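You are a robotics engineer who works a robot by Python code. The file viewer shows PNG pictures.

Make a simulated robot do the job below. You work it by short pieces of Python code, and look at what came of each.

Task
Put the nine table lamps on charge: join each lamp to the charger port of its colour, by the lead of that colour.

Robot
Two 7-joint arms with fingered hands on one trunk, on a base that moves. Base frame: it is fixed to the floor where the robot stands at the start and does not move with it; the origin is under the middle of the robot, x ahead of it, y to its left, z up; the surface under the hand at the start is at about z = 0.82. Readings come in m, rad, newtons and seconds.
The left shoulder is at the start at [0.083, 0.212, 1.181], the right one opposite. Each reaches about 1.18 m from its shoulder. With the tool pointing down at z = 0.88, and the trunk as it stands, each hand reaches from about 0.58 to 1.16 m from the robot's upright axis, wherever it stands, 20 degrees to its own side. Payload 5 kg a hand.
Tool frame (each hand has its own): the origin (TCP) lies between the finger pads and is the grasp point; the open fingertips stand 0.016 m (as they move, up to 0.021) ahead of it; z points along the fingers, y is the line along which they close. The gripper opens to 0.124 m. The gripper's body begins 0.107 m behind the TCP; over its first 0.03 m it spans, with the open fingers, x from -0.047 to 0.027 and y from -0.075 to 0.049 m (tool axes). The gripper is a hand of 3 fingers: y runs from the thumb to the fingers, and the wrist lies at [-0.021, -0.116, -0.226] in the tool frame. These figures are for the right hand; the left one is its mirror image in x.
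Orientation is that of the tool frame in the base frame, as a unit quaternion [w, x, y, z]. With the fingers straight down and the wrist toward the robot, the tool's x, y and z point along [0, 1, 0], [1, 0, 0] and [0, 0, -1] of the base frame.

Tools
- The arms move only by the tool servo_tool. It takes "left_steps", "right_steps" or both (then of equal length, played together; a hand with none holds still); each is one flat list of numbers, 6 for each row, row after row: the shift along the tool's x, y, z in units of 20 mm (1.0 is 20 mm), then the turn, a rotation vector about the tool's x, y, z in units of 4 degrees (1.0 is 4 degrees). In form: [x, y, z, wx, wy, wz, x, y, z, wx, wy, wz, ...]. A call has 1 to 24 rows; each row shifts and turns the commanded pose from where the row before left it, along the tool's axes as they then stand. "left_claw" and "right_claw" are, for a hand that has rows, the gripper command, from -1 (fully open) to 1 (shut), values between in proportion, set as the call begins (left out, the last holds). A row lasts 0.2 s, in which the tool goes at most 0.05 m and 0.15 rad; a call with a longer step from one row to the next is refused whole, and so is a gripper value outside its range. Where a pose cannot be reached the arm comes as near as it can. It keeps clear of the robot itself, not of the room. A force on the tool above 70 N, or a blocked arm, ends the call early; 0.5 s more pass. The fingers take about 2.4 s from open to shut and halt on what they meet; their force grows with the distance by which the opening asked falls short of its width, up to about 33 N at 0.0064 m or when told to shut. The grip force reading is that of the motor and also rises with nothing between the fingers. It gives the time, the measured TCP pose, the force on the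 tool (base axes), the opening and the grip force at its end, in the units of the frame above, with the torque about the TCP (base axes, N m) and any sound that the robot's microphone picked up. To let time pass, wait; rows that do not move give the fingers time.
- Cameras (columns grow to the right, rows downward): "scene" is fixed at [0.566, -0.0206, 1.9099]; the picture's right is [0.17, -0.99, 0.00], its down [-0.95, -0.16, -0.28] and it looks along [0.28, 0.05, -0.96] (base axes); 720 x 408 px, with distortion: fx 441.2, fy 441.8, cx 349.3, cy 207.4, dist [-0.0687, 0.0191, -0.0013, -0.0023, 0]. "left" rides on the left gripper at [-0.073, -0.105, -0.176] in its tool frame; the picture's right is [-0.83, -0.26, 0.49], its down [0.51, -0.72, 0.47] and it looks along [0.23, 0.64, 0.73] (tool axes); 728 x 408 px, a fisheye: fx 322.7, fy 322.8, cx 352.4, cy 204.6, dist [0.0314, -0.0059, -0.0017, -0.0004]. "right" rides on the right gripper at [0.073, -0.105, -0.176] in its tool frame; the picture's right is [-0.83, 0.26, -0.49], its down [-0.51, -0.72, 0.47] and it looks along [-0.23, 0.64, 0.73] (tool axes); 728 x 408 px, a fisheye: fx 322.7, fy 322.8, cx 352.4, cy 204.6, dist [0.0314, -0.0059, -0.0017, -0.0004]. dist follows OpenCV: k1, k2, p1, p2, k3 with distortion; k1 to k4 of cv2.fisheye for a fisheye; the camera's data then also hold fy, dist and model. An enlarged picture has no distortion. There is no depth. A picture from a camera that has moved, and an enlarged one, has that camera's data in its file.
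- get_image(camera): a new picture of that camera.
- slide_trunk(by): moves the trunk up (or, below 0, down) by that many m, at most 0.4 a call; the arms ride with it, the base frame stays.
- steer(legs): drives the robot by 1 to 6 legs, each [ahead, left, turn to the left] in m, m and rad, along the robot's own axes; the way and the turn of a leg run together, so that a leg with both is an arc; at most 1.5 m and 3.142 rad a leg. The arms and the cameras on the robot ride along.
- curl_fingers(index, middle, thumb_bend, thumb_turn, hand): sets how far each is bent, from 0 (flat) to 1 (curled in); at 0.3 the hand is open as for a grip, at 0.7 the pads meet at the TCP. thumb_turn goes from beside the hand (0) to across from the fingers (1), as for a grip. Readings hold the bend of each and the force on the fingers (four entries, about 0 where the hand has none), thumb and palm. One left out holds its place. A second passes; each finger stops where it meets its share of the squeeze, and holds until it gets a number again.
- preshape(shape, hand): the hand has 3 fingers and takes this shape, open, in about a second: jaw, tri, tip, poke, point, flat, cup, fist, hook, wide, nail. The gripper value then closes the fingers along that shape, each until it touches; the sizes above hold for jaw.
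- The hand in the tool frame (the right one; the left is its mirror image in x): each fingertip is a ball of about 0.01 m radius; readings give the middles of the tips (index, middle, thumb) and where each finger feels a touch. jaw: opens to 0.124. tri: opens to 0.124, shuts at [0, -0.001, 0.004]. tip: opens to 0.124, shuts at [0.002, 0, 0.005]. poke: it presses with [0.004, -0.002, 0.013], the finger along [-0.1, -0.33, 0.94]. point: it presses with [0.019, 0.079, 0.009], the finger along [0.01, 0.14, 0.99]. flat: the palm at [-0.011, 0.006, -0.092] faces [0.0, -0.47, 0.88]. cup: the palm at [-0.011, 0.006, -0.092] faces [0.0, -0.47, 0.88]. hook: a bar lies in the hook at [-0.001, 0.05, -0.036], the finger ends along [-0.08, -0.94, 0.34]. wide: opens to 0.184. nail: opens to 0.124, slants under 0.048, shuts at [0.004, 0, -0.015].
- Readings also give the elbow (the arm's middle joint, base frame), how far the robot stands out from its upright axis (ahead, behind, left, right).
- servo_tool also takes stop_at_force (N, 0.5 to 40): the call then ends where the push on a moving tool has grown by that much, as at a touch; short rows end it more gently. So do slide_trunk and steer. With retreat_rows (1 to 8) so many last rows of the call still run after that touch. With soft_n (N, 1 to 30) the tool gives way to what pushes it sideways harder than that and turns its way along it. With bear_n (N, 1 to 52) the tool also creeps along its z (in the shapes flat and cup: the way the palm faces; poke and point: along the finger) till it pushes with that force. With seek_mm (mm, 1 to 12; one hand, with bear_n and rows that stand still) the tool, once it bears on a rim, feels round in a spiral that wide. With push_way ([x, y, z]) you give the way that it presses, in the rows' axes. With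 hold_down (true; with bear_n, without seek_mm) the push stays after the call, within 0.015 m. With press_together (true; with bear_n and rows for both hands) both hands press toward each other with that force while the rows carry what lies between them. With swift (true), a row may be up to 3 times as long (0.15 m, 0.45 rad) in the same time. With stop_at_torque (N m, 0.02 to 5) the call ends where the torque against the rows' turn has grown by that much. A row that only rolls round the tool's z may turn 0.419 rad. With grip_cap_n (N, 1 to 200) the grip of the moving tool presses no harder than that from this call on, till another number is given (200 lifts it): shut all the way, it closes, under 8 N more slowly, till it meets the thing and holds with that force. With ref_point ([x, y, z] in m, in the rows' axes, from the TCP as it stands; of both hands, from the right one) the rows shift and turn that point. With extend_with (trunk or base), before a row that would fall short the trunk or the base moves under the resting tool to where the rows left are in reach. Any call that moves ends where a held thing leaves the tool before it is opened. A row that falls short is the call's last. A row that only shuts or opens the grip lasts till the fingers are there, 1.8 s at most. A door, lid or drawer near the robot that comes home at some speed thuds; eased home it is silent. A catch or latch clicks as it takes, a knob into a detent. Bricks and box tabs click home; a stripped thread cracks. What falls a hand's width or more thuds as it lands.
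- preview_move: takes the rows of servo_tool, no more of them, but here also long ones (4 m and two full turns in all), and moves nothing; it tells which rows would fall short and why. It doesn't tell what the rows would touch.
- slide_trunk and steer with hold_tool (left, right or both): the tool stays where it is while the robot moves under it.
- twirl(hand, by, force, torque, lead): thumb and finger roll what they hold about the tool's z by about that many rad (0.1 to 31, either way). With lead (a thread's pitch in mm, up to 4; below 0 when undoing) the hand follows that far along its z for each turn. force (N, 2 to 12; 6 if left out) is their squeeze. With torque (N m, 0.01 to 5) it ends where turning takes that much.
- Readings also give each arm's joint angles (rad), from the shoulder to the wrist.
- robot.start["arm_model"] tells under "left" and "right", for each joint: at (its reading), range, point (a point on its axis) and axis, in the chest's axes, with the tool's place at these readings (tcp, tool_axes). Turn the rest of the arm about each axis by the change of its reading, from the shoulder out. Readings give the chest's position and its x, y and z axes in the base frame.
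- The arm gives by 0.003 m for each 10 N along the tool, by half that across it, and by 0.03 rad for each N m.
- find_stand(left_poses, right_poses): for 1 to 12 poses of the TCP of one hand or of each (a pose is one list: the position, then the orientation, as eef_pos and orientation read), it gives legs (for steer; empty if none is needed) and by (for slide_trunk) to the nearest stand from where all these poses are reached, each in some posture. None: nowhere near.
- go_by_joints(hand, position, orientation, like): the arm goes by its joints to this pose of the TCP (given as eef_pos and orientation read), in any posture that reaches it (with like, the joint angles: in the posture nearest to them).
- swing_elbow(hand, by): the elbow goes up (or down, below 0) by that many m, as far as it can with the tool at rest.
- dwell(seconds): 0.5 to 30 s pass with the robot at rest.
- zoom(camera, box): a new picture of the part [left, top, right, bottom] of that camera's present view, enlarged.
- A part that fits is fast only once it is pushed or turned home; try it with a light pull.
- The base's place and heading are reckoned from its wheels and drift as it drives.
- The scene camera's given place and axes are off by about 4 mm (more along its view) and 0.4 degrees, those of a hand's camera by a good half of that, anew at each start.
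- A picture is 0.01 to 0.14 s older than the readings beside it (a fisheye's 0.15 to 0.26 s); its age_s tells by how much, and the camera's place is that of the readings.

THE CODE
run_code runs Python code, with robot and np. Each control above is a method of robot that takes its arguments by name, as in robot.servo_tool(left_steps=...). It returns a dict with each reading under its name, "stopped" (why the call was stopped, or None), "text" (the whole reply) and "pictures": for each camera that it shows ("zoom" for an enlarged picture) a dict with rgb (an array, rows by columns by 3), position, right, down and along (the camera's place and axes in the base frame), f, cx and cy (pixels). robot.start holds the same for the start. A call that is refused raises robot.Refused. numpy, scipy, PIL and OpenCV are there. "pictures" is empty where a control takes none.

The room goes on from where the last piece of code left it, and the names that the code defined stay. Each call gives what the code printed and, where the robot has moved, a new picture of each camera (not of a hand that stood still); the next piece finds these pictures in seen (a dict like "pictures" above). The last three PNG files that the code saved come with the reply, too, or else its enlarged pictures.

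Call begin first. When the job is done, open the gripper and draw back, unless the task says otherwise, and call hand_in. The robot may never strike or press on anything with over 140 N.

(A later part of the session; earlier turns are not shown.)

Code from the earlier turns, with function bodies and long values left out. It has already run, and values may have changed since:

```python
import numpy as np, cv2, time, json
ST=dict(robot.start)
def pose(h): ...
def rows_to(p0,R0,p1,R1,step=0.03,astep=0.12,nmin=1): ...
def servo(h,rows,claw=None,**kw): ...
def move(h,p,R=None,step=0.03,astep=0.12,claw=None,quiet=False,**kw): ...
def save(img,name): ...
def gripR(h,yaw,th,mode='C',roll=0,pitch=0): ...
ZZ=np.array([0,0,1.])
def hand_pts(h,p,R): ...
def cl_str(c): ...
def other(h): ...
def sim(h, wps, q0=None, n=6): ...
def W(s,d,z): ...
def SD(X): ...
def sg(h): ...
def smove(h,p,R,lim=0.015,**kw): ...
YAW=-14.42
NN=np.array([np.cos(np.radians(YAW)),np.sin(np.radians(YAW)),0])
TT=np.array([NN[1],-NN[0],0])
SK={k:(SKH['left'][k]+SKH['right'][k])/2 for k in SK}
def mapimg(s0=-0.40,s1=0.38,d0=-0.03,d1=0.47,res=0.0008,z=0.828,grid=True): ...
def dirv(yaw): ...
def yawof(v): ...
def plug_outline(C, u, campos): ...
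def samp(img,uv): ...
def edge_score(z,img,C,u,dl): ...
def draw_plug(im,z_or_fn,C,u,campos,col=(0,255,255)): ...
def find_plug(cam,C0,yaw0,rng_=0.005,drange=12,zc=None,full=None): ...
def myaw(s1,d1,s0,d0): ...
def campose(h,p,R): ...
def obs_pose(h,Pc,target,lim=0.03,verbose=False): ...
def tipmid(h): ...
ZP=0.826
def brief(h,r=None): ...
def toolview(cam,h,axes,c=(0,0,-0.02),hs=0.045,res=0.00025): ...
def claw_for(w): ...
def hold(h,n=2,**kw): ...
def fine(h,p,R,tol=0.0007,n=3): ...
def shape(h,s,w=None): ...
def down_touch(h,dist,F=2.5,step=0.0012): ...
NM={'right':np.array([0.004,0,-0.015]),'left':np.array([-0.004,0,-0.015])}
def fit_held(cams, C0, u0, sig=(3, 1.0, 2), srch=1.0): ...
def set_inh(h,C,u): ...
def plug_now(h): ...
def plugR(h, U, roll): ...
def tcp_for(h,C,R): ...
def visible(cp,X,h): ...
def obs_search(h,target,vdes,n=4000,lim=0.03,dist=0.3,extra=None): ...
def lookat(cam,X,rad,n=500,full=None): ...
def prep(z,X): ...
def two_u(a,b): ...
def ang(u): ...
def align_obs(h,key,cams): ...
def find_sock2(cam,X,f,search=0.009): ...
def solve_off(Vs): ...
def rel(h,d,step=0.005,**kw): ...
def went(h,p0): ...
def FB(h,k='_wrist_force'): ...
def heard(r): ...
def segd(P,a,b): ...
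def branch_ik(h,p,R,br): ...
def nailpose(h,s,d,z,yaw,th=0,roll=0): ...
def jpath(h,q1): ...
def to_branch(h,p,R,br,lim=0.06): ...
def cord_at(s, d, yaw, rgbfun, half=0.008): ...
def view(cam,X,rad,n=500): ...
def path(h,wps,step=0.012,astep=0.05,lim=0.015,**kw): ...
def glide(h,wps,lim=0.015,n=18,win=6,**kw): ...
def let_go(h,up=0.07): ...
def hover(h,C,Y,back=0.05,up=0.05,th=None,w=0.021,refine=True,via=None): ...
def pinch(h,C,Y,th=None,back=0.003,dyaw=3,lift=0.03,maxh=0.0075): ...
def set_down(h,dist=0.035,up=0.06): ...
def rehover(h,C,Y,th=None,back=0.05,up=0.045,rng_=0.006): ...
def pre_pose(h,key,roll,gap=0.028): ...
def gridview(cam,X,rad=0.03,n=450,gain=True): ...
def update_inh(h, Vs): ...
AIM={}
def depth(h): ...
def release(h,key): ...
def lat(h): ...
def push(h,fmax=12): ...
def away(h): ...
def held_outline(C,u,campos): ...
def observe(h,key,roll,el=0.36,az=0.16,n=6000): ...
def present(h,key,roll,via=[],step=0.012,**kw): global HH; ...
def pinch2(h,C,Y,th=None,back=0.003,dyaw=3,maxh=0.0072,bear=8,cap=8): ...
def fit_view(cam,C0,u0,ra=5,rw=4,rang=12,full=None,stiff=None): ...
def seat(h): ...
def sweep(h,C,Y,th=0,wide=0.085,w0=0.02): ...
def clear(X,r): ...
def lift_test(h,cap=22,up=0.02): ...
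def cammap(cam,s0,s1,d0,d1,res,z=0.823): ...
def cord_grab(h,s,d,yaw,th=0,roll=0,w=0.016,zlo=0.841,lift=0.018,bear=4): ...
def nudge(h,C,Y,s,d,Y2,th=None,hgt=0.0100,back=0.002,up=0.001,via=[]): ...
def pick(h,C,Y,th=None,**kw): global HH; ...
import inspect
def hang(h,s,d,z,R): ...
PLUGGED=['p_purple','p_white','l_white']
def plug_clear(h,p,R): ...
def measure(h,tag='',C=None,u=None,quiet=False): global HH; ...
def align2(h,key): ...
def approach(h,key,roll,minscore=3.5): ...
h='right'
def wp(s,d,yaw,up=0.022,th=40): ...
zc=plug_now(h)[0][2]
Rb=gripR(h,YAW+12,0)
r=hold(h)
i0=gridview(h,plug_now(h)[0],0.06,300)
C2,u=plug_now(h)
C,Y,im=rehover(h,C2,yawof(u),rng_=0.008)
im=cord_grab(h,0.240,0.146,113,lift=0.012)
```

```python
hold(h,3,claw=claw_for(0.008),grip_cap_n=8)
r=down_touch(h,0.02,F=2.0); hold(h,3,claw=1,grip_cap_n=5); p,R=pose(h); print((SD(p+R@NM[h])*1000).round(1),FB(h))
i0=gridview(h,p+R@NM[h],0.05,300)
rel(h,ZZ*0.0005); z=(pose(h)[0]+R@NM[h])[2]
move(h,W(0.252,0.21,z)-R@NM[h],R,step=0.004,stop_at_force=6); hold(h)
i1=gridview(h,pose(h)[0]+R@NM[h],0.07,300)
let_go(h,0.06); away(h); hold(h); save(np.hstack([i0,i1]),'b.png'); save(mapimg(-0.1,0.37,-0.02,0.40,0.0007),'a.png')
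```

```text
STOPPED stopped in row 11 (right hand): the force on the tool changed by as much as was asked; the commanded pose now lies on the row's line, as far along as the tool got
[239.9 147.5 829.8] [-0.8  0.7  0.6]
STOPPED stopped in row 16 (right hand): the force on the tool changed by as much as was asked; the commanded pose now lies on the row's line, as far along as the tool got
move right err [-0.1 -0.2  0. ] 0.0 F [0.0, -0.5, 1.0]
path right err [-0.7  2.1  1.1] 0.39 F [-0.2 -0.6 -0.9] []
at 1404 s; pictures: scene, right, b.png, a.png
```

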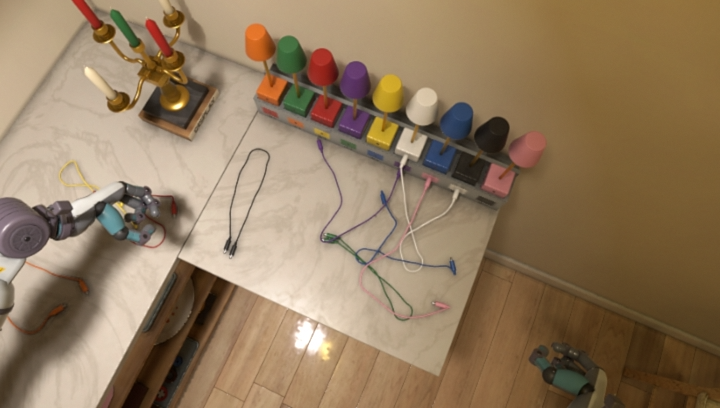

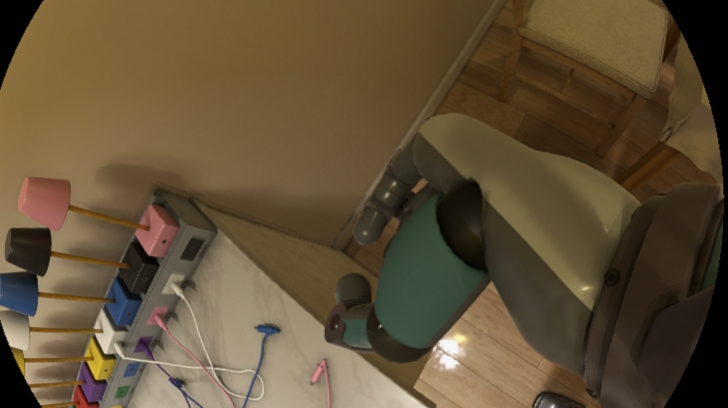

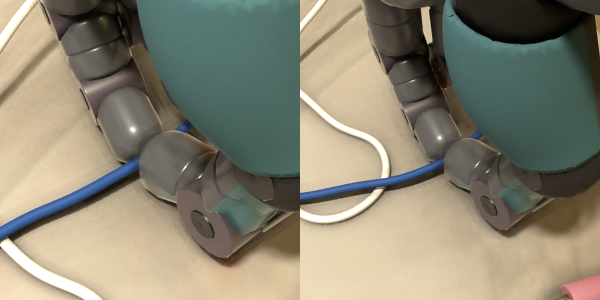

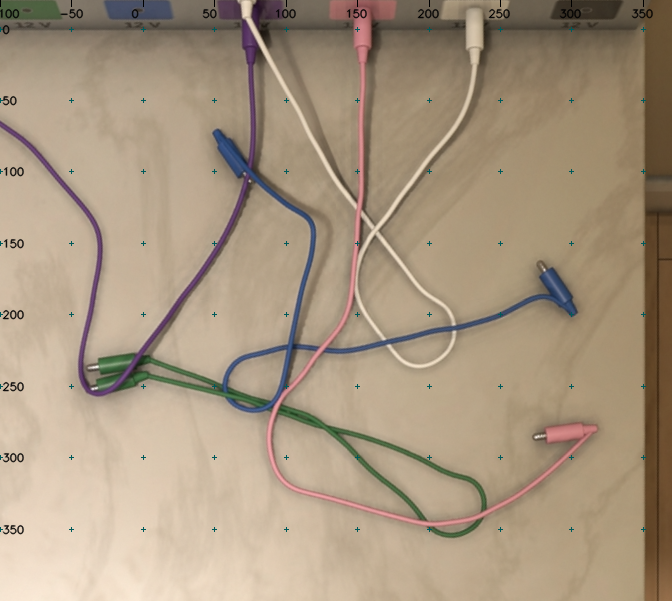

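```python
C,Y,im=find_plug('scene',W(0.290,0.182,ZP),YAW+32,0.005,12)
shape(h,'poke'); print(ST['right_fingertips'])
def poke_path(h,pts,yaw=40,z0=0.86):
    R=gripR(h,YAW+yaw*sg(h),0); T=np.array(ST[h+'_fingertips'][0])
    P=lambda X,z:np.array([X[0],X[1],z])-R@T
    path(h,[(P(pts[0],0.93),R)],step=0.035,astep=0.12); smove(h,P(pts[0],z0),R,lim=0.003,quiet=True); fine(h,P(pts[0],0.842),R,tol=0.001)
    r=down_touch(h,0.016,F=2.0); z=(pose(h)[0]+R@T)[2]; print('tip at',(SD(pose(h)[0]+R@T)*1000).round(1),r.get(h+'_touch'))
    z=min(z,0.8305)+0.0017; rows=[]; p0,R0=pose(h)
    for X in pts: rows+=rows_to(p0,R0,P(X,z),R,0.004,0.05); p0,R0=P(X,z),R
    servo(h,rows,stop_at_force=6); hold(h); rel(h,ZZ*0.05,step=0.012)
def swing_tail(C,Y,Y2,n=8):
    F=C+dirv(Y)*0.012; sgn=np.sign(Y-Y2); pts=[]
    for i,a in enumerate([Y]+list(np.linspace(Y,Y2,n))):
        side=np.cross(dirv(a),ZZ)*sgn
        pts.append(F-dirv(a)*0.029+side*(0.023 if i==0 else 0.0135))
    return pts
pts=swing_tail(C,Y,YAW-60); print([(SD(X)*1000).round()[:2] for X in pts])
poke_path(h,pts); away(h); hold(h); save(mapimg(0.15,0.37,0.08,0.32,0.0004),'a.png')
```

```text
plug scene [290.  180.4 826. ] yaw 19.7 score 7.12
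[[0.006, -0.0067, 0.0017], [-0.0127, -0.0041, -0.0538], [0.0228, 0.0065, -0.0441]]
[array([319., 182.]), array([311., 187.]), array([306., 193.]), array([300., 197.]), array([294., 201.]), array([286., 202.]), array([279., 202.]), array([271., 200.]), array([265., 197.])]
path right err [ 1.4  0.3 -0.8] 0.54 F [-0.6 -0.6  0.8] []
STOPPED stopped in row 13 (right hand): the force on the tool changed by as much as was asked; the commanded pose now lies on the row's line, as far along as the tool got
tip at [318.7 182.5 829.9] None
path right err [-1.5  0.1  2.4] 0.5 F [-0.  -0.2 -0.2] []
at 1428 s; pictures: scene, right, a.png
```

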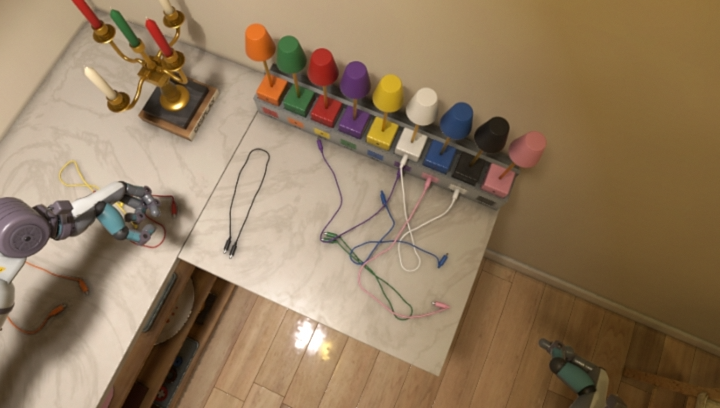

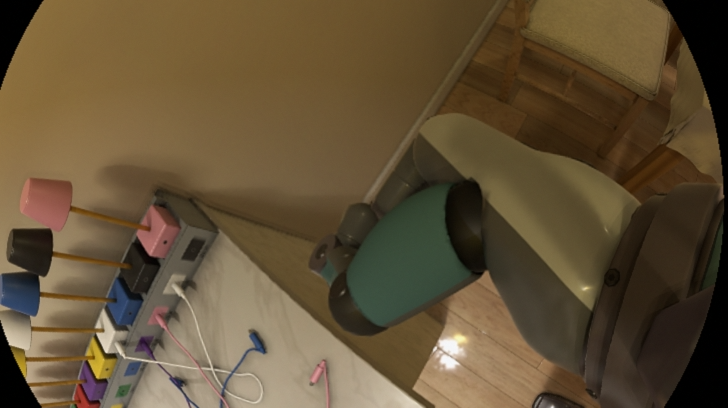

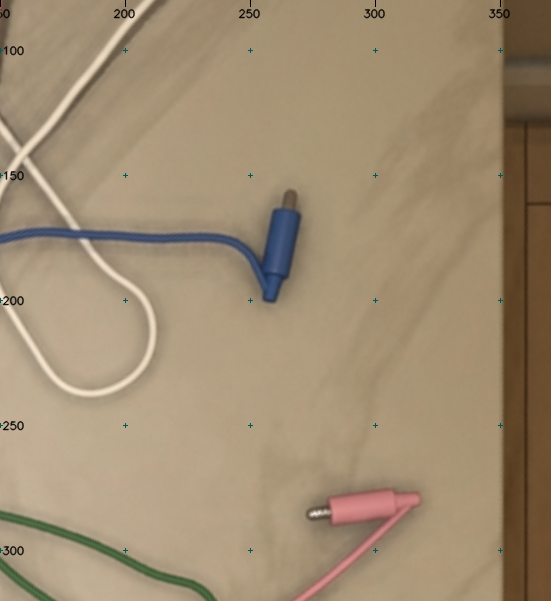

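```python
C,Y,im=find_plug('scene',W(0.263,0.177,ZP),YAW-11,0.005,12)
def swing_head(C,Y,Y2,n=8,r=0.029,c=0.018):
    F=C-dirv(Y)*c; sgn=np.sign(Y-Y2); pts=[]
    for i,a in enumerate([Y]+list(np.linspace(Y,Y2,n))):
        side=-np.cross(dirv(a),ZZ)*sgn
        pts.append(F+dirv(a)*r+side*(0.023 if i==0 else 0.015))
    return pts
pts=swing_head(C,Y,YAW-85); print([(SD(X)*1000).round()[:2] for X in pts])
poke_path(h,pts); away(h); hold(h); save(mapimg(0.15,0.37,0.08,0.32,0.0004),'a.png')
```

```text
plug scene [263.2 176.9 826. ] yaw -26.7 score 7.44
[array([243., 161.]), array([251., 163.]), array([257., 162.]), array([263., 162.]), array([268., 163.]), array([274., 165.]), array([279., 168.]), array([283., 172.]), array([287., 177.])]
path right err [ 1.5 -2.5 -3.7] 0.37 F [0.1 0.  0.1] []
STOPPED stopped in row 12 (right hand): the force on the tool changed by as much as was asked; the commanded pose now lies on the row's line, as far along as the tool got
tip at [241.8 160.1 834.2] [[0.009, 0.0043, 0.0155], None, None]
STOPPED stopped in row 4 (right hand): the force on the tool changed by as much as was asked; the commanded pose now lies on the row's line, as far along as the tool got
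path right err [-1.1 -0.2 -0.7] 0.37 F [ 0.1  0.  -0.6] []
at 1448 s; pictures: scene, right, a.png
```

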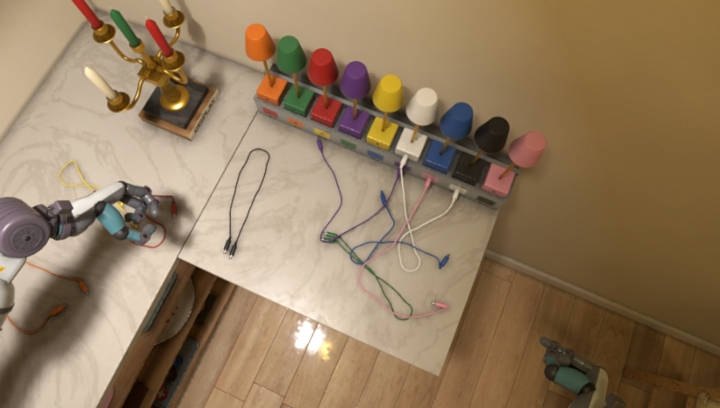

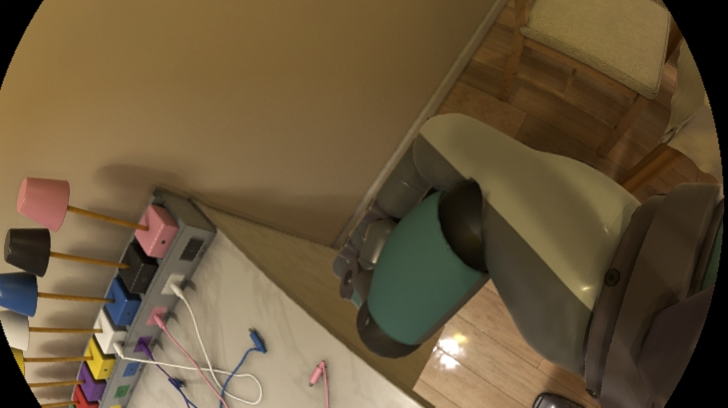

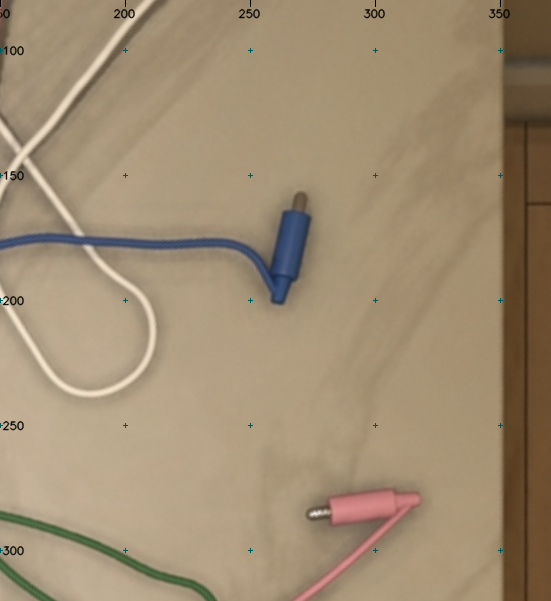

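```python
print(ST['right_fingertips'],ST['right_shape'])
def poke_path(h,pts,yaw=40,z0=0.86):
    R=gripR(h,YAW+yaw*sg(h),0); tip=lambda:np.array(ST[h+'_fingertips'][0])
    P=lambda X,z:np.array([X[0],X[1],z])-R@tip()
    path(h,[(P(pts[0],0.93),R)],step=0.035,astep=0.12); smove(h,P(pts[0],z0),R,lim=0.003,quiet=True); fine(h,P(pts[0],0.842),R,tol=0.001)
    r=down_touch(h,0.016,F=2.0); X=pose(h)[0]+R@tip(); z=X[2]; print('tip at',(SD(X)*1000).round(1),tip(),r.get(h+'_touch'))
    if z>0.8325: rel(h,ZZ*0.03); raise RuntimeError('finger landed on something')
    z+=0.0018; rows=[]; p0,R0=pose(h)
    for X in pts: rows+=rows_to(p0,R0,P(X,z),R,0.004,0.05); p0,R0=P(X,z),R
    servo(h,rows,stop_at_force=6); hold(h); rel(h,ZZ*0.05,step=0.012)
C,Y,im=find_plug('scene',W(0.267,0.178,ZP),YAW-11,0.005,12)
pts=swing_head(C,Y,YAW-85); poke_path(h,pts); away(h); hold(h); save(mapimg(0.15,0.37,0.08,0.32,0.0004),'a.png')
```

```text
[[0.0049, 0.0008, 0.0043], [-0.0132, -0.0028, -0.0562], [0.0081, -0.005, -0.0503]] poke
plug scene [266.9 177.8 826. ] yaw -27.8 score 7.46
path right err [0.7 1.8 1.1] 0.17 F [-0.4  0.1 -0.7] []
STOPPED stopped in row 13 (right hand): the force on the tool changed by as much as was asked; the commanded pose now lies on the row's line, as far along as the tool got
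tip at [250.  161.3 833. ] [0.0039 0.0016 0.0038] [[0.0085, 0.0053, 0.0147], None, None]
Traceback (most recent call last):
  File "code144", line 12, in <module>
    pts=swing_head(C,Y,YAW-85); poke_path(h,pts); away(h); hold(h); save(mapimg(0.15,0.37,0.08,0.32,0.0004),'a.png')
                                ~~~~~~~~~^^^^^^^
  File "code144", line 7, in poke_path
    if z>0.8325: rel(h,ZZ*0.03); raise RuntimeError('finger landed on something')
                                 ^^^^^^^^^^^^^^^^^^^^^^^^^^^^^^^^^^^^^^^^^^^^^^^^
RuntimeError: finger landed on something
at 1461 s; pictures: scene, right, 1767_zoom.png
```

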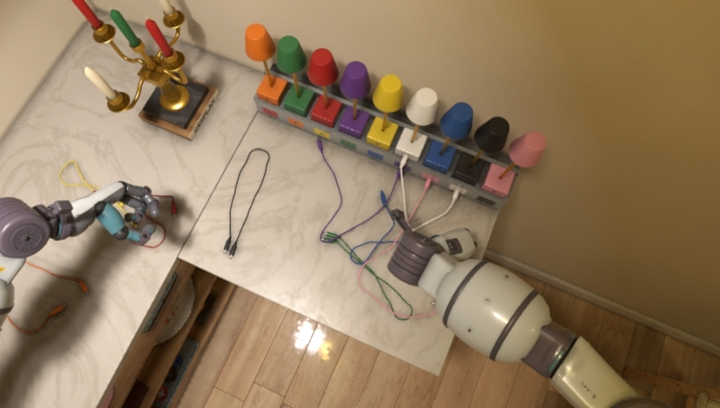

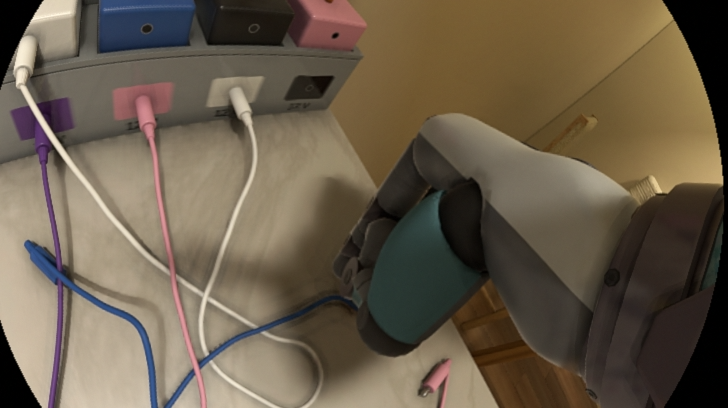

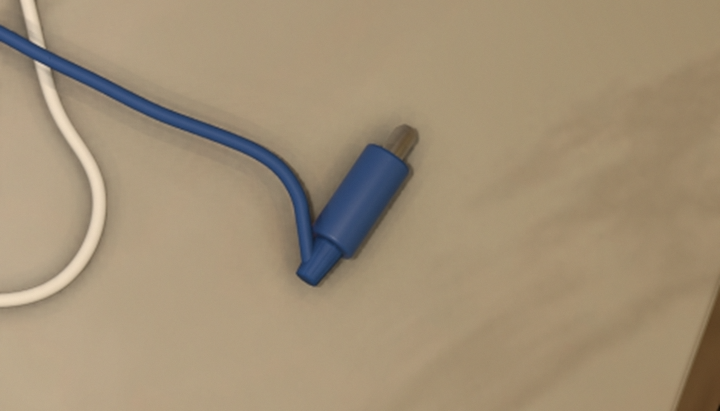

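```python
exec(inspect.getsource(poke_path).replace('0.8325','0.8352').replace('z+=0.0018','z+=0.0015'))
poke_path(h,pts); away(h); hold(h); save(mapimg(0.15,0.37,0.08,0.32,0.0004),'a.png')
```

```text
path right err [-0.4  0.9  0.8] 0.37 F [-0.4 -0.7  0.6] []
STOPPED stopped in row 12 (right hand): the force on the tool changed by as much as was asked; the commanded pose now lies on the row's line, as far along as the tool got
tip at [246.7 161.3 830.6] [0.0038 0.001  0.0043] None
path right err [ 0.8 -0.3  1.4] 0.18 F [-0.4 -1.  -0.2] []
at 1477 s; pictures: scene, right, a.png
```

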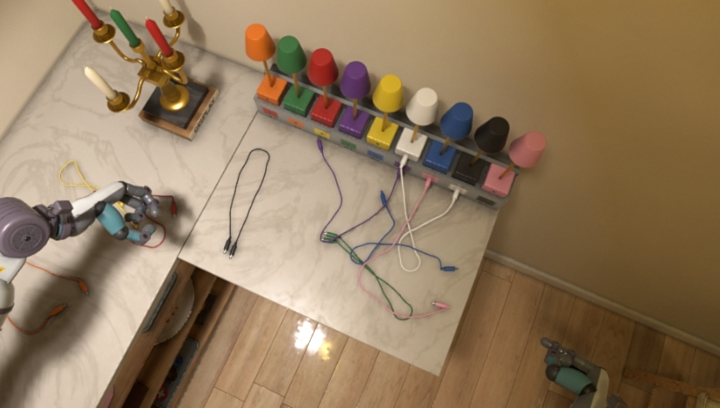

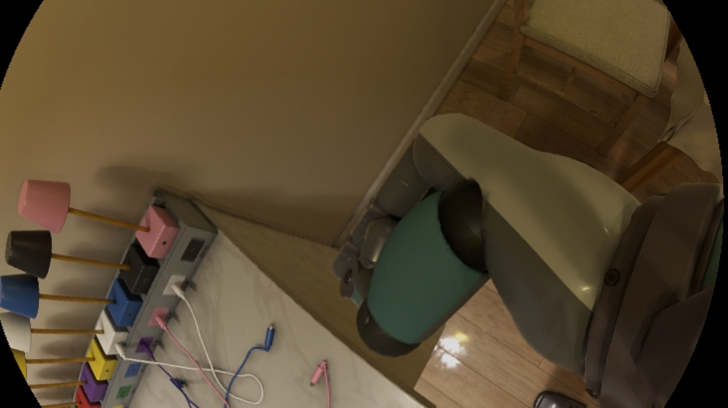

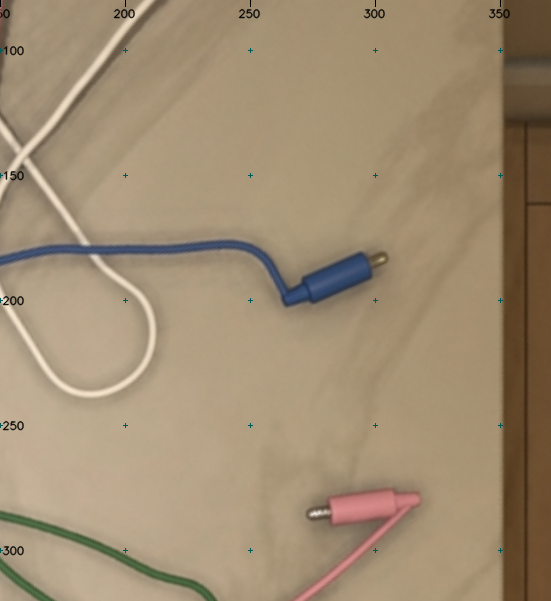

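```python
shape('right','nail',0.021)
h='left'; C,Y,im=find_plug('scene',W(0.285,0.190,ZP),YAW-67,0.005,12)
R=gripR(h,Y,40); print(cl_str(sim(h,[(C+ZZ*0.13-R@NM[h],R),(C+ZZ*0.005-R@NM[h],R)])[0]))
C,Y,im2=hover(h,C,Y); save(np.hstack([im,im2]),'a.png')
```

```text
plug scene [286.2 190.3 826. ] yaw -81.0 score 7.67
lamp 147 tip 158 wall 232 cand 192 tab 10 jm 150 -e -0 oth 156
path left err [-0.5  0.4  3. ] 0.14 F [-0.5  0.6 -0.4] []
at the plug: lamp 147 tip 158 wall 232 cand 362 tab 10 jm 146 -e -0 oth 159 [1.89, 0.403, -1.672, 1.819, -2.665, 0.96, -0.965]
plug left [287.9 186.9 826. ] yaw -81.3 score 7.62
at 1489 s; pictures: scene, right, left, a.png
```

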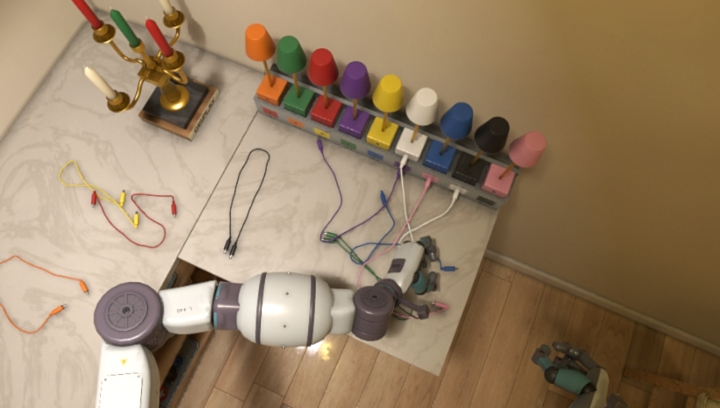

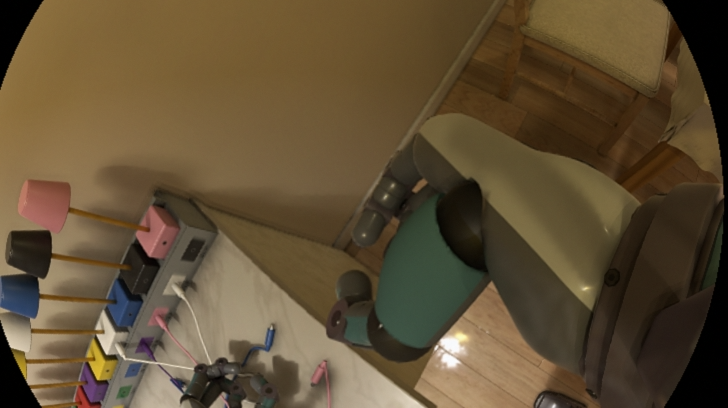

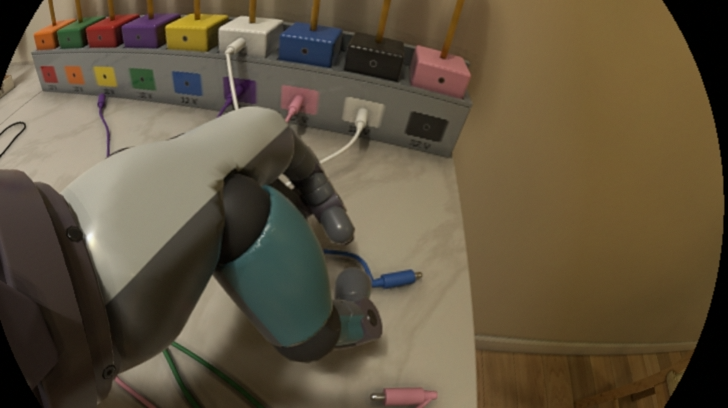

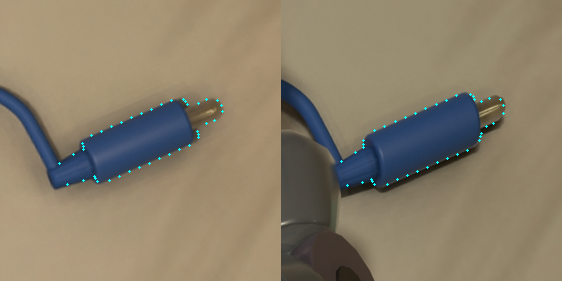

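```python
pick(h,C,Y)
```

```text
STOPPED stopped in row 11 (left hand): the force on the tool changed by as much as was asked; the commanded pose now lies on the row's line, as far along as the tool got
nails off by [-0.4  0.1  6. ] [None, None, [0.0031, -0.024, -0.0058]]
pressed: off by [ 0.2 -0.1  5.1] [None, None, [0.0027, -0.0222, -0.0063]] [-0.4 -1.1  7.2]
l t 1500.0 SD [291.7 186.5 816.3] F [-2.3, -1.1, 8.8] open 0.0053 grip 8.5 ff [7.3, 0.0, 0.0, 0.0, 13.2, 0.0]
   tips [-0.0065, 0.0096, -0.0148] [-0.0043, -0.0161, -0.0174] touch [[-0.0038, 0.004, -0.0107], None, [-0.0012, -0.0135, -0.0101]] stopped None
closed: off by [ 0.6 -1.3  4.3]
grip 7.9 [[-0.0039, 0.003, -0.0089], None, [-0.0033, -0.0078, -0.0117]]
own view 6.06 [ 0.4 -2.6  0.4] squeeze 7.9
at 1504 s; pictures: scene, left, p.png
```

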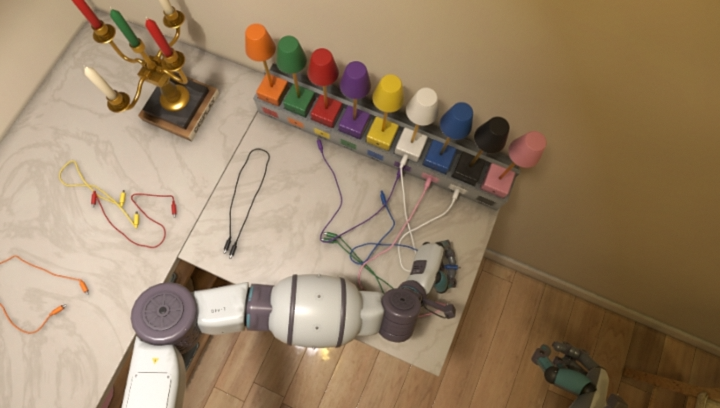

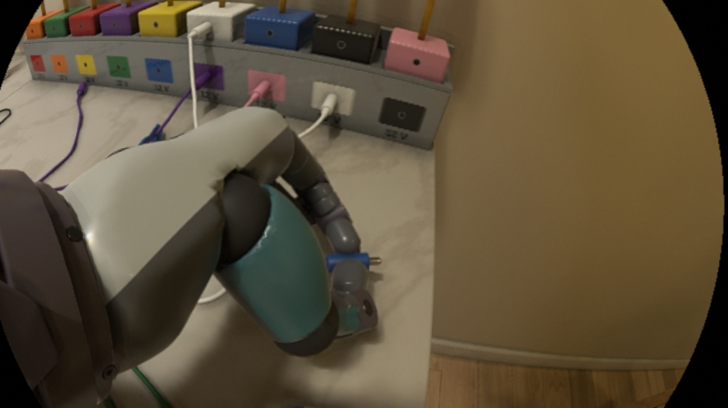

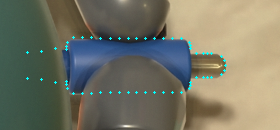

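```python
key='l_blue'
for roll in (10,20,25,30): print(roll,plug_clear(h,*pre_pose(h,key,roll,-0.009)),cl_str(clear(*hand_pts(h,*pre_pose(h,key,roll,-0.009)))))
def show_pose(h,key,d=0.11,z=None,roll=55):
    Rm=plugR(h,NN,roll); s=SD(SK[key]); return tcp_for(h,W(s[0],d,z or (0.93 if key[0]=='p' else 0.95)),Rm),Rm
p,R=pose(h); wps=[(p+ZZ*0.06-TT*0.03,R),show_pose(h,key,0.12),]
w,q=sim(h,wps+[pre_pose(h,key,25,0.045),pre_pose(h,key,25,-0.009)]); print(cl_str(w),np.round(q,2))
path(h,wps,step=0.012,astep=0.07); r=hold(h); print(r.get(h+'_touch'))
observe(h,key,25); hold(other(h),3)
save(measure(h),'b.png')
```

```text
10 {'l_white': 21} lamp 15 tip -10 wall 75 cand 513 tab 97
20 {'l_white': 11} lamp 17 tip -10 wall 75 cand 508 tab 90
25 {'l_white': 6} lamp 19 tip -10 wall 75 cand 506 tab 86
30 {'l_white': 2, 'p_pink': 28} lamp 20 tip -10 wall 75 cand 504 tab 83
lamp 19 tip -10 wall 75 cand 351 tab 63 jm 217 -e -0 oth 168 [ 2.1  -0.   -1.75  1.   -2.05  1.34 -0.27]
path left err [ 0.6 -1.8 -1.6] 0.3 F [ 0.8  0.4 -0.1] []
[[-0.0036, 0.003, -0.0105], None, [-0.0035, -0.0082, -0.0104]]
final pose lamp 19 tip -10 wall 75 cand 434 tab 86 jm 0.40 e 0.0000
obs cost 0.09 cam [0.4784 0.0884 1.0665] tcp [0.317  0.0951 0.9112] lamp 67 tip 74 wall 145 cand 729 tab 45 jm 233 -e -0 oth 126
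path right err [ 0.6 -0.5 -0.6] 0.07 F [ 0.9 -0.3 -1. ] []
 [5.6, 6.9] in hand [ -2.8  -1.1 -11.7] [-0.777 -0.114  0.619] tilt 38.5 yaw -0.8 pitch +0.3
  side view offset [ 0.3 -3.   0.1]
at 1515 s; pictures: scene, right, left, b.png
```

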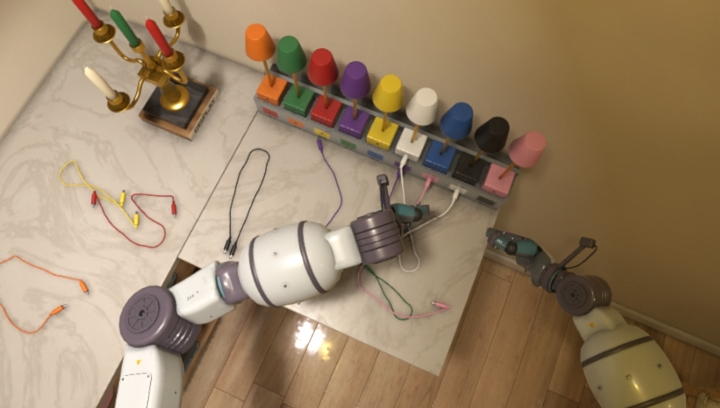

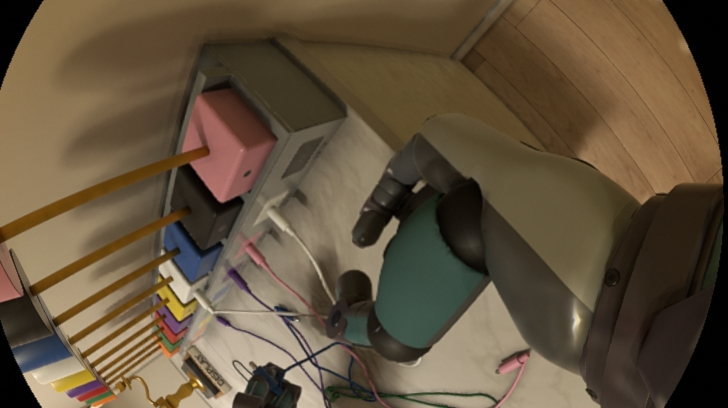

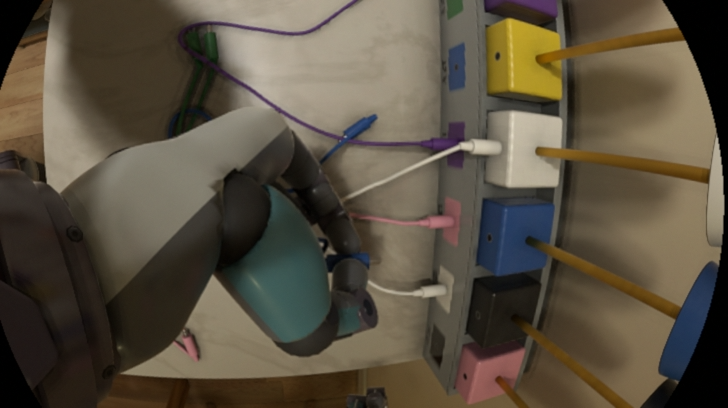

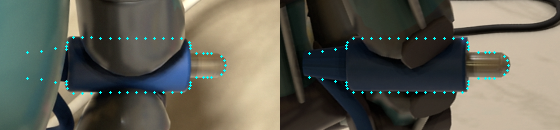

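```python
path(h,[pre_pose(h,key,18,0.045)],step=0.008,astep=0.05,lim=0.008); approach(h,key,18)
```

```text
path left err [ 0.1  1.  -0.1] 0.5 F [-0.4 -0.1  0.2] []
lamp 14 tip -11 wall 73 cand 423 tab 88 jm 336 -e -0 oth 96 {'l_white': 14, 'p_pink': 29}
  left score 6.02 x [ 0.8 -0.4 -0.3] sock 0.89 [ 2.1 -0.   4. ] wn [ 0.97 -0.25] e 0.6
  right score 6.81 x [ 2.5 -0.1 -0.1] sock 0.80 [ 7.9 -0.   1.7] wn [ 0.42 -0.91] e -0.0
 off [0.7 0.  0.3] gaps [19.8 19.7] lsq [ 0.7 19.7  0.4]
 left over [ 1.1 -0.  -0.6] gap 2.9
at 1526 s; pictures: scene, left, b.png, c.png
```

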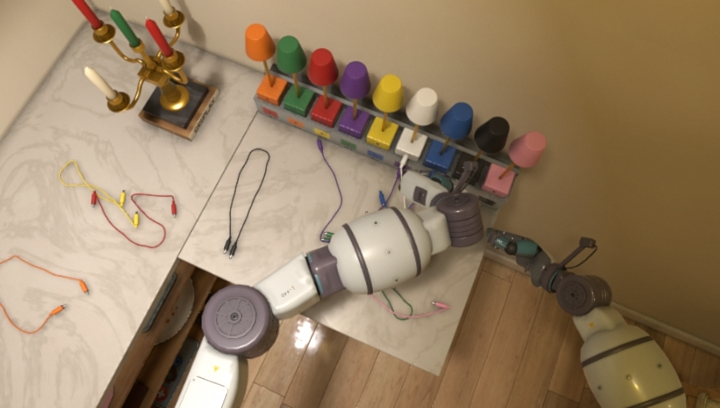

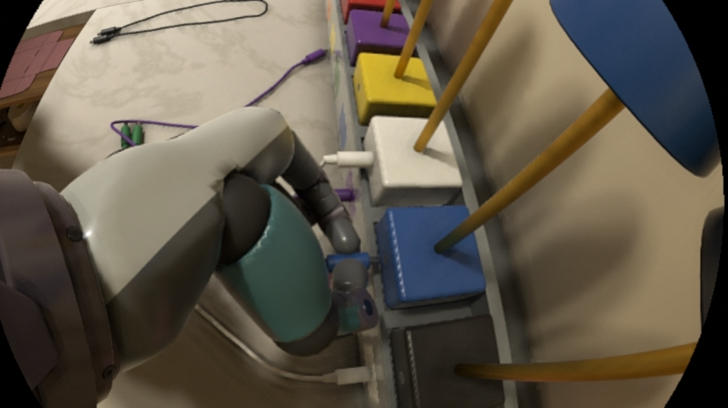

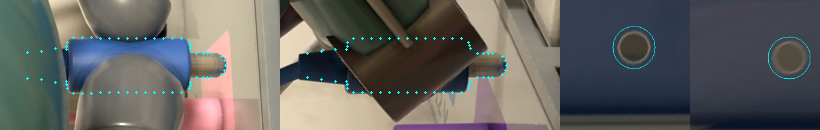

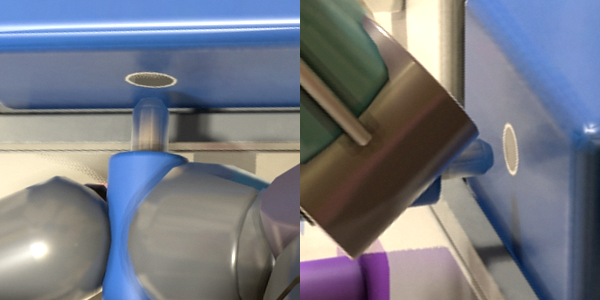

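```python
AIM[h]=AIM[h]-lat(h)*0.4
ok=push(h); print(ok)
if ok: seat(h); release(h,key); PLUGGED.append(key)
```

```text
0.4:(-0,-0,0) 1.3:(-0,-1,-1) 3.1:(-1,-1,-0) 4.4:(0,-5,-1) 3.7:(-0,-4,-1) 6.4:(1,-9,-1) 8.5:(1,-7,-1) 10.3:(-0,-8,0) ['heard: snap'] against aim [ 0.9  0.  -2. ]
True
seated: +-0.4 mm [ -0.6 -13.8  -1.9]
released []
at 1550 s; pictures: scene, left, d.png
```

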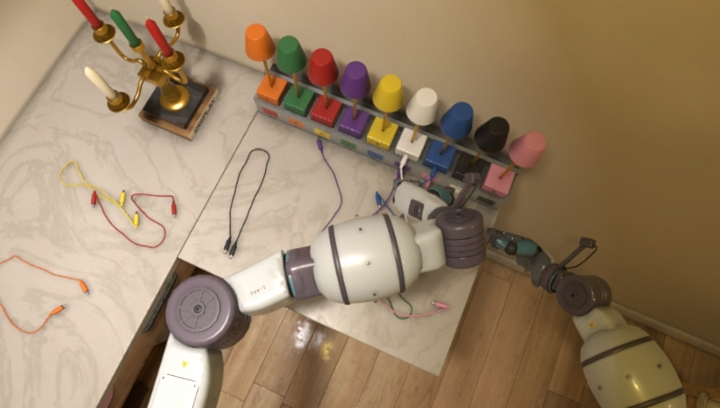

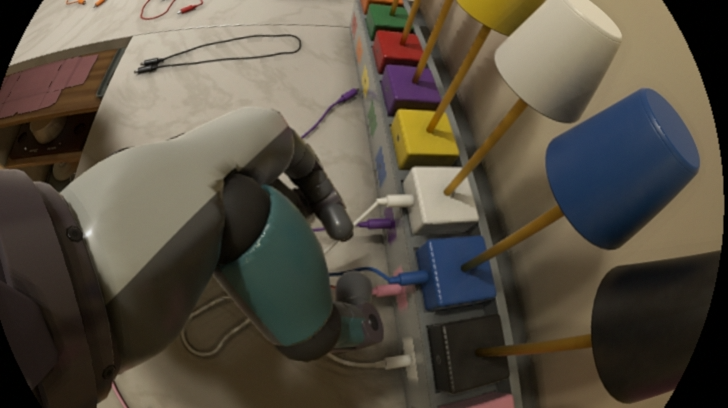

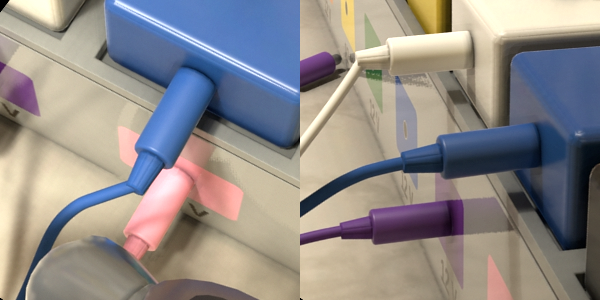

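```python
away('left'); away('right'); hold('right'); save(mapimg(res=0.001),'a.png')
```

```text
path left err [-0.4 -0.5 -2.2] 0.21 F [-0.2 -0.6 -0.1] []
path right err [-0.3 -1.8  0.1] 0.1 F [ 0.3  0.1 -0.7] []
at 1557 s; pictures: scene, right, left, a.png
```

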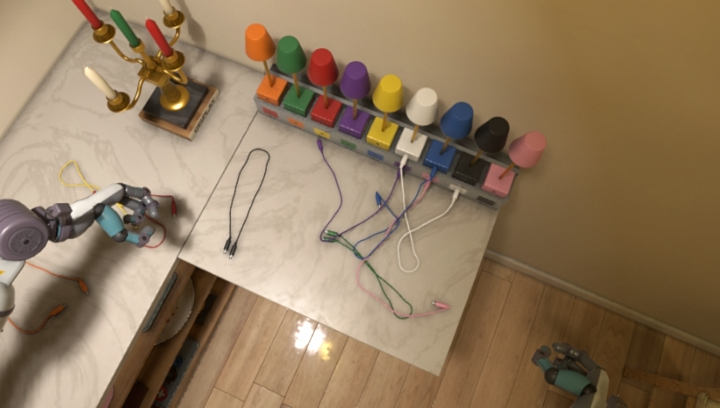

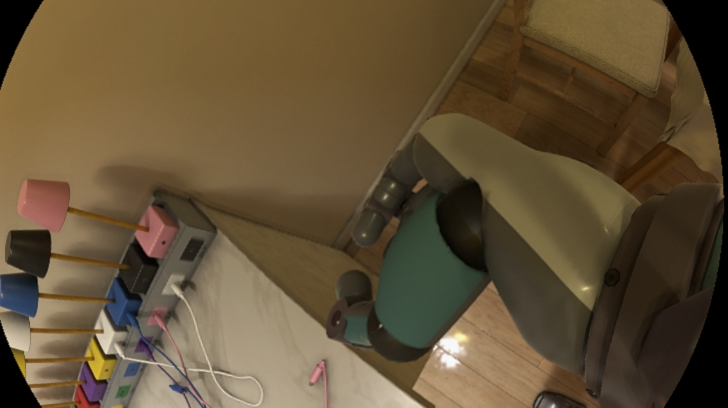

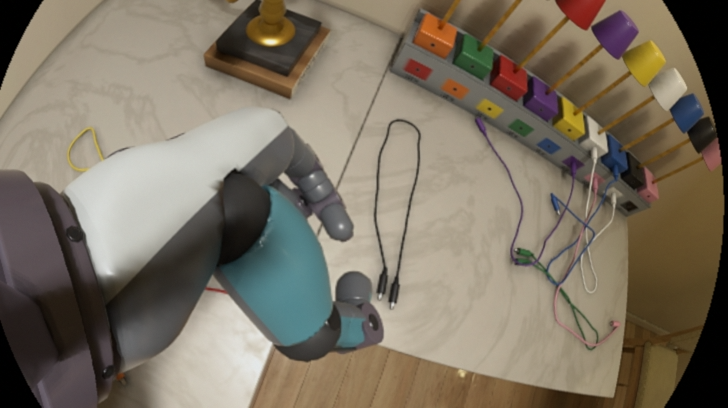

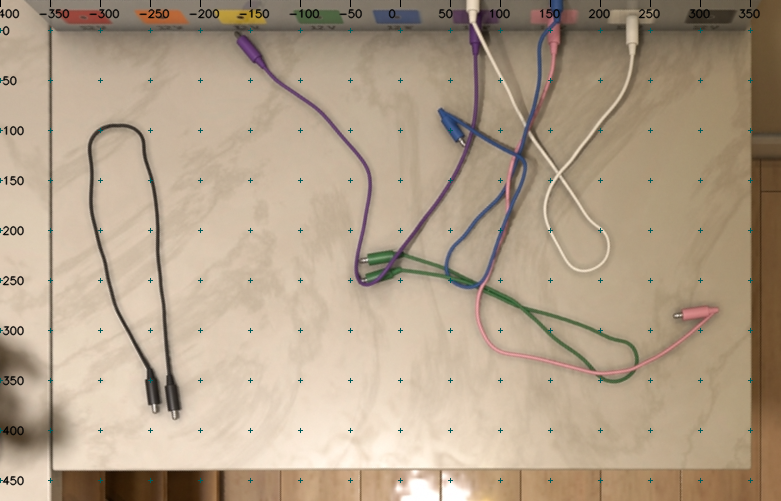

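```python
K1,Y1,i1=find_plug('scene',W(-0.227,0.367,ZP),YAW+185,0.005,12)
K2,Y2,i2=find_plug('scene',W(-0.247,0.361,ZP),YAW+185,0.005,12)
shape('left','poke'); hold('left',8); print(ST['left_fingertips'])
save(np.hstack([i1,i2]),'b.png'); save(mapimg(-0.33,-0.1,0.24,0.44,0.0004),'a.png')
```

```text
plug scene [-227.5  367.7  826. ] yaw 174.3 score 7.71
plug scene [-247.3  360.8  826. ] yaw 173.7 score 7.80
[[-0.0047, 0.001, 0.0031], [0.0123, -0.0047, -0.0561], [-0.0084, -0.0047, -0.0495]]
at 1560 s; pictures: scene, left, b.png, a.png
```

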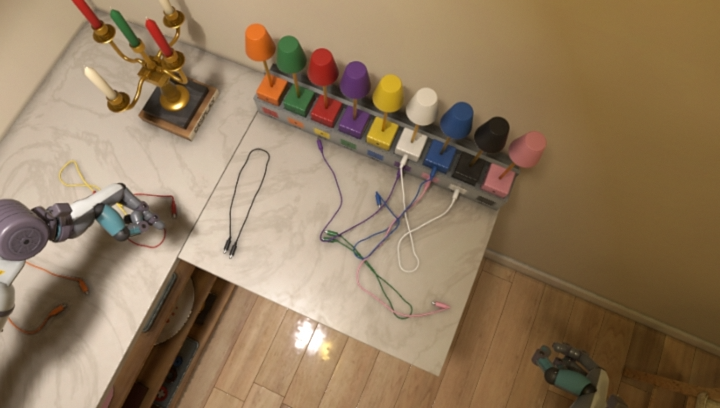

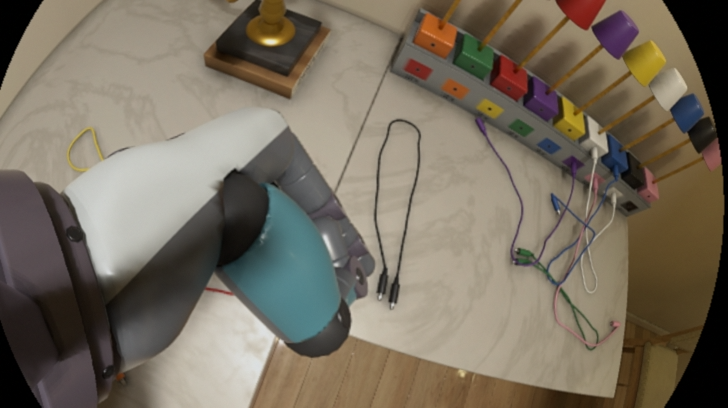

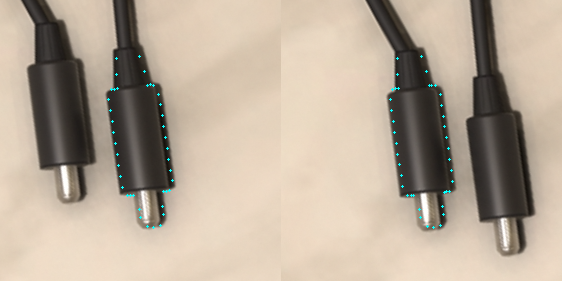

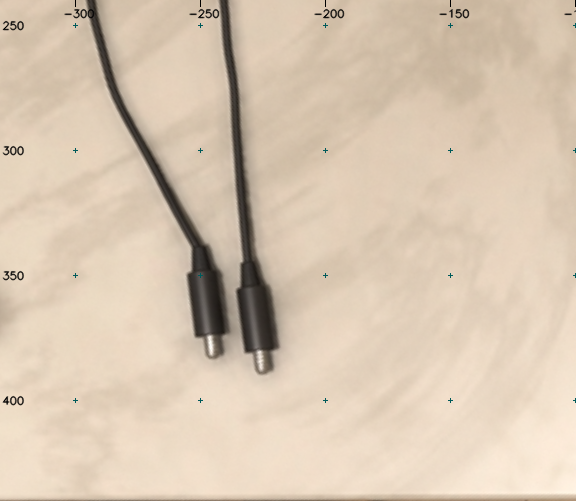

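```python
h='left'
pts=[W(-0.257,0.285,ZP),W(-0.244,0.33,ZP),W(-0.238,0.355,ZP)]+swing_head(K1+TT*0.006,YAW+187,YAW+295,n=10)[1:]
print([(SD(X)*1000).round()[:2] for X in pts])
poke_path(h,pts); shape(h,'nail',0.021); away(h); hold(h); save(mapimg(-0.33,-0.05,0.2,0.44,0.0005),'a.png')
```

```text
[array([-257.,  285.]), array([-244.,  330.]), array([-238.,  355.]), array([-235.,  380.]), array([-228.,  382.]), array([-222.,  382.]), array([-215.,  381.]), array([-208.,  379.]), array([-203.,  375.]), array([-198.,  370.]), array([-194.,  364.]), array([-192.,  358.]), array([-191.,  351.])]
path left err [-2.2 -0.8  1.7] 0.35 F [ 0.2 -0.  -0.5] []
STOPPED stopped in row 12 (left hand): the force on the tool changed by as much as was asked; the commanded pose now lies on the row's line, as far along as the tool got
tip at [-258.6  286.4  831.6] [-0.0034  0.0014  0.004 ] [[-0.0075, 0.0054, 0.0148], None, None]
path left err [ 0.9 -0.3 -2.8] 0.41 F [ 0.4  0.2 -0.3] []
at 1590 s; pictures: scene, left, a.png
```

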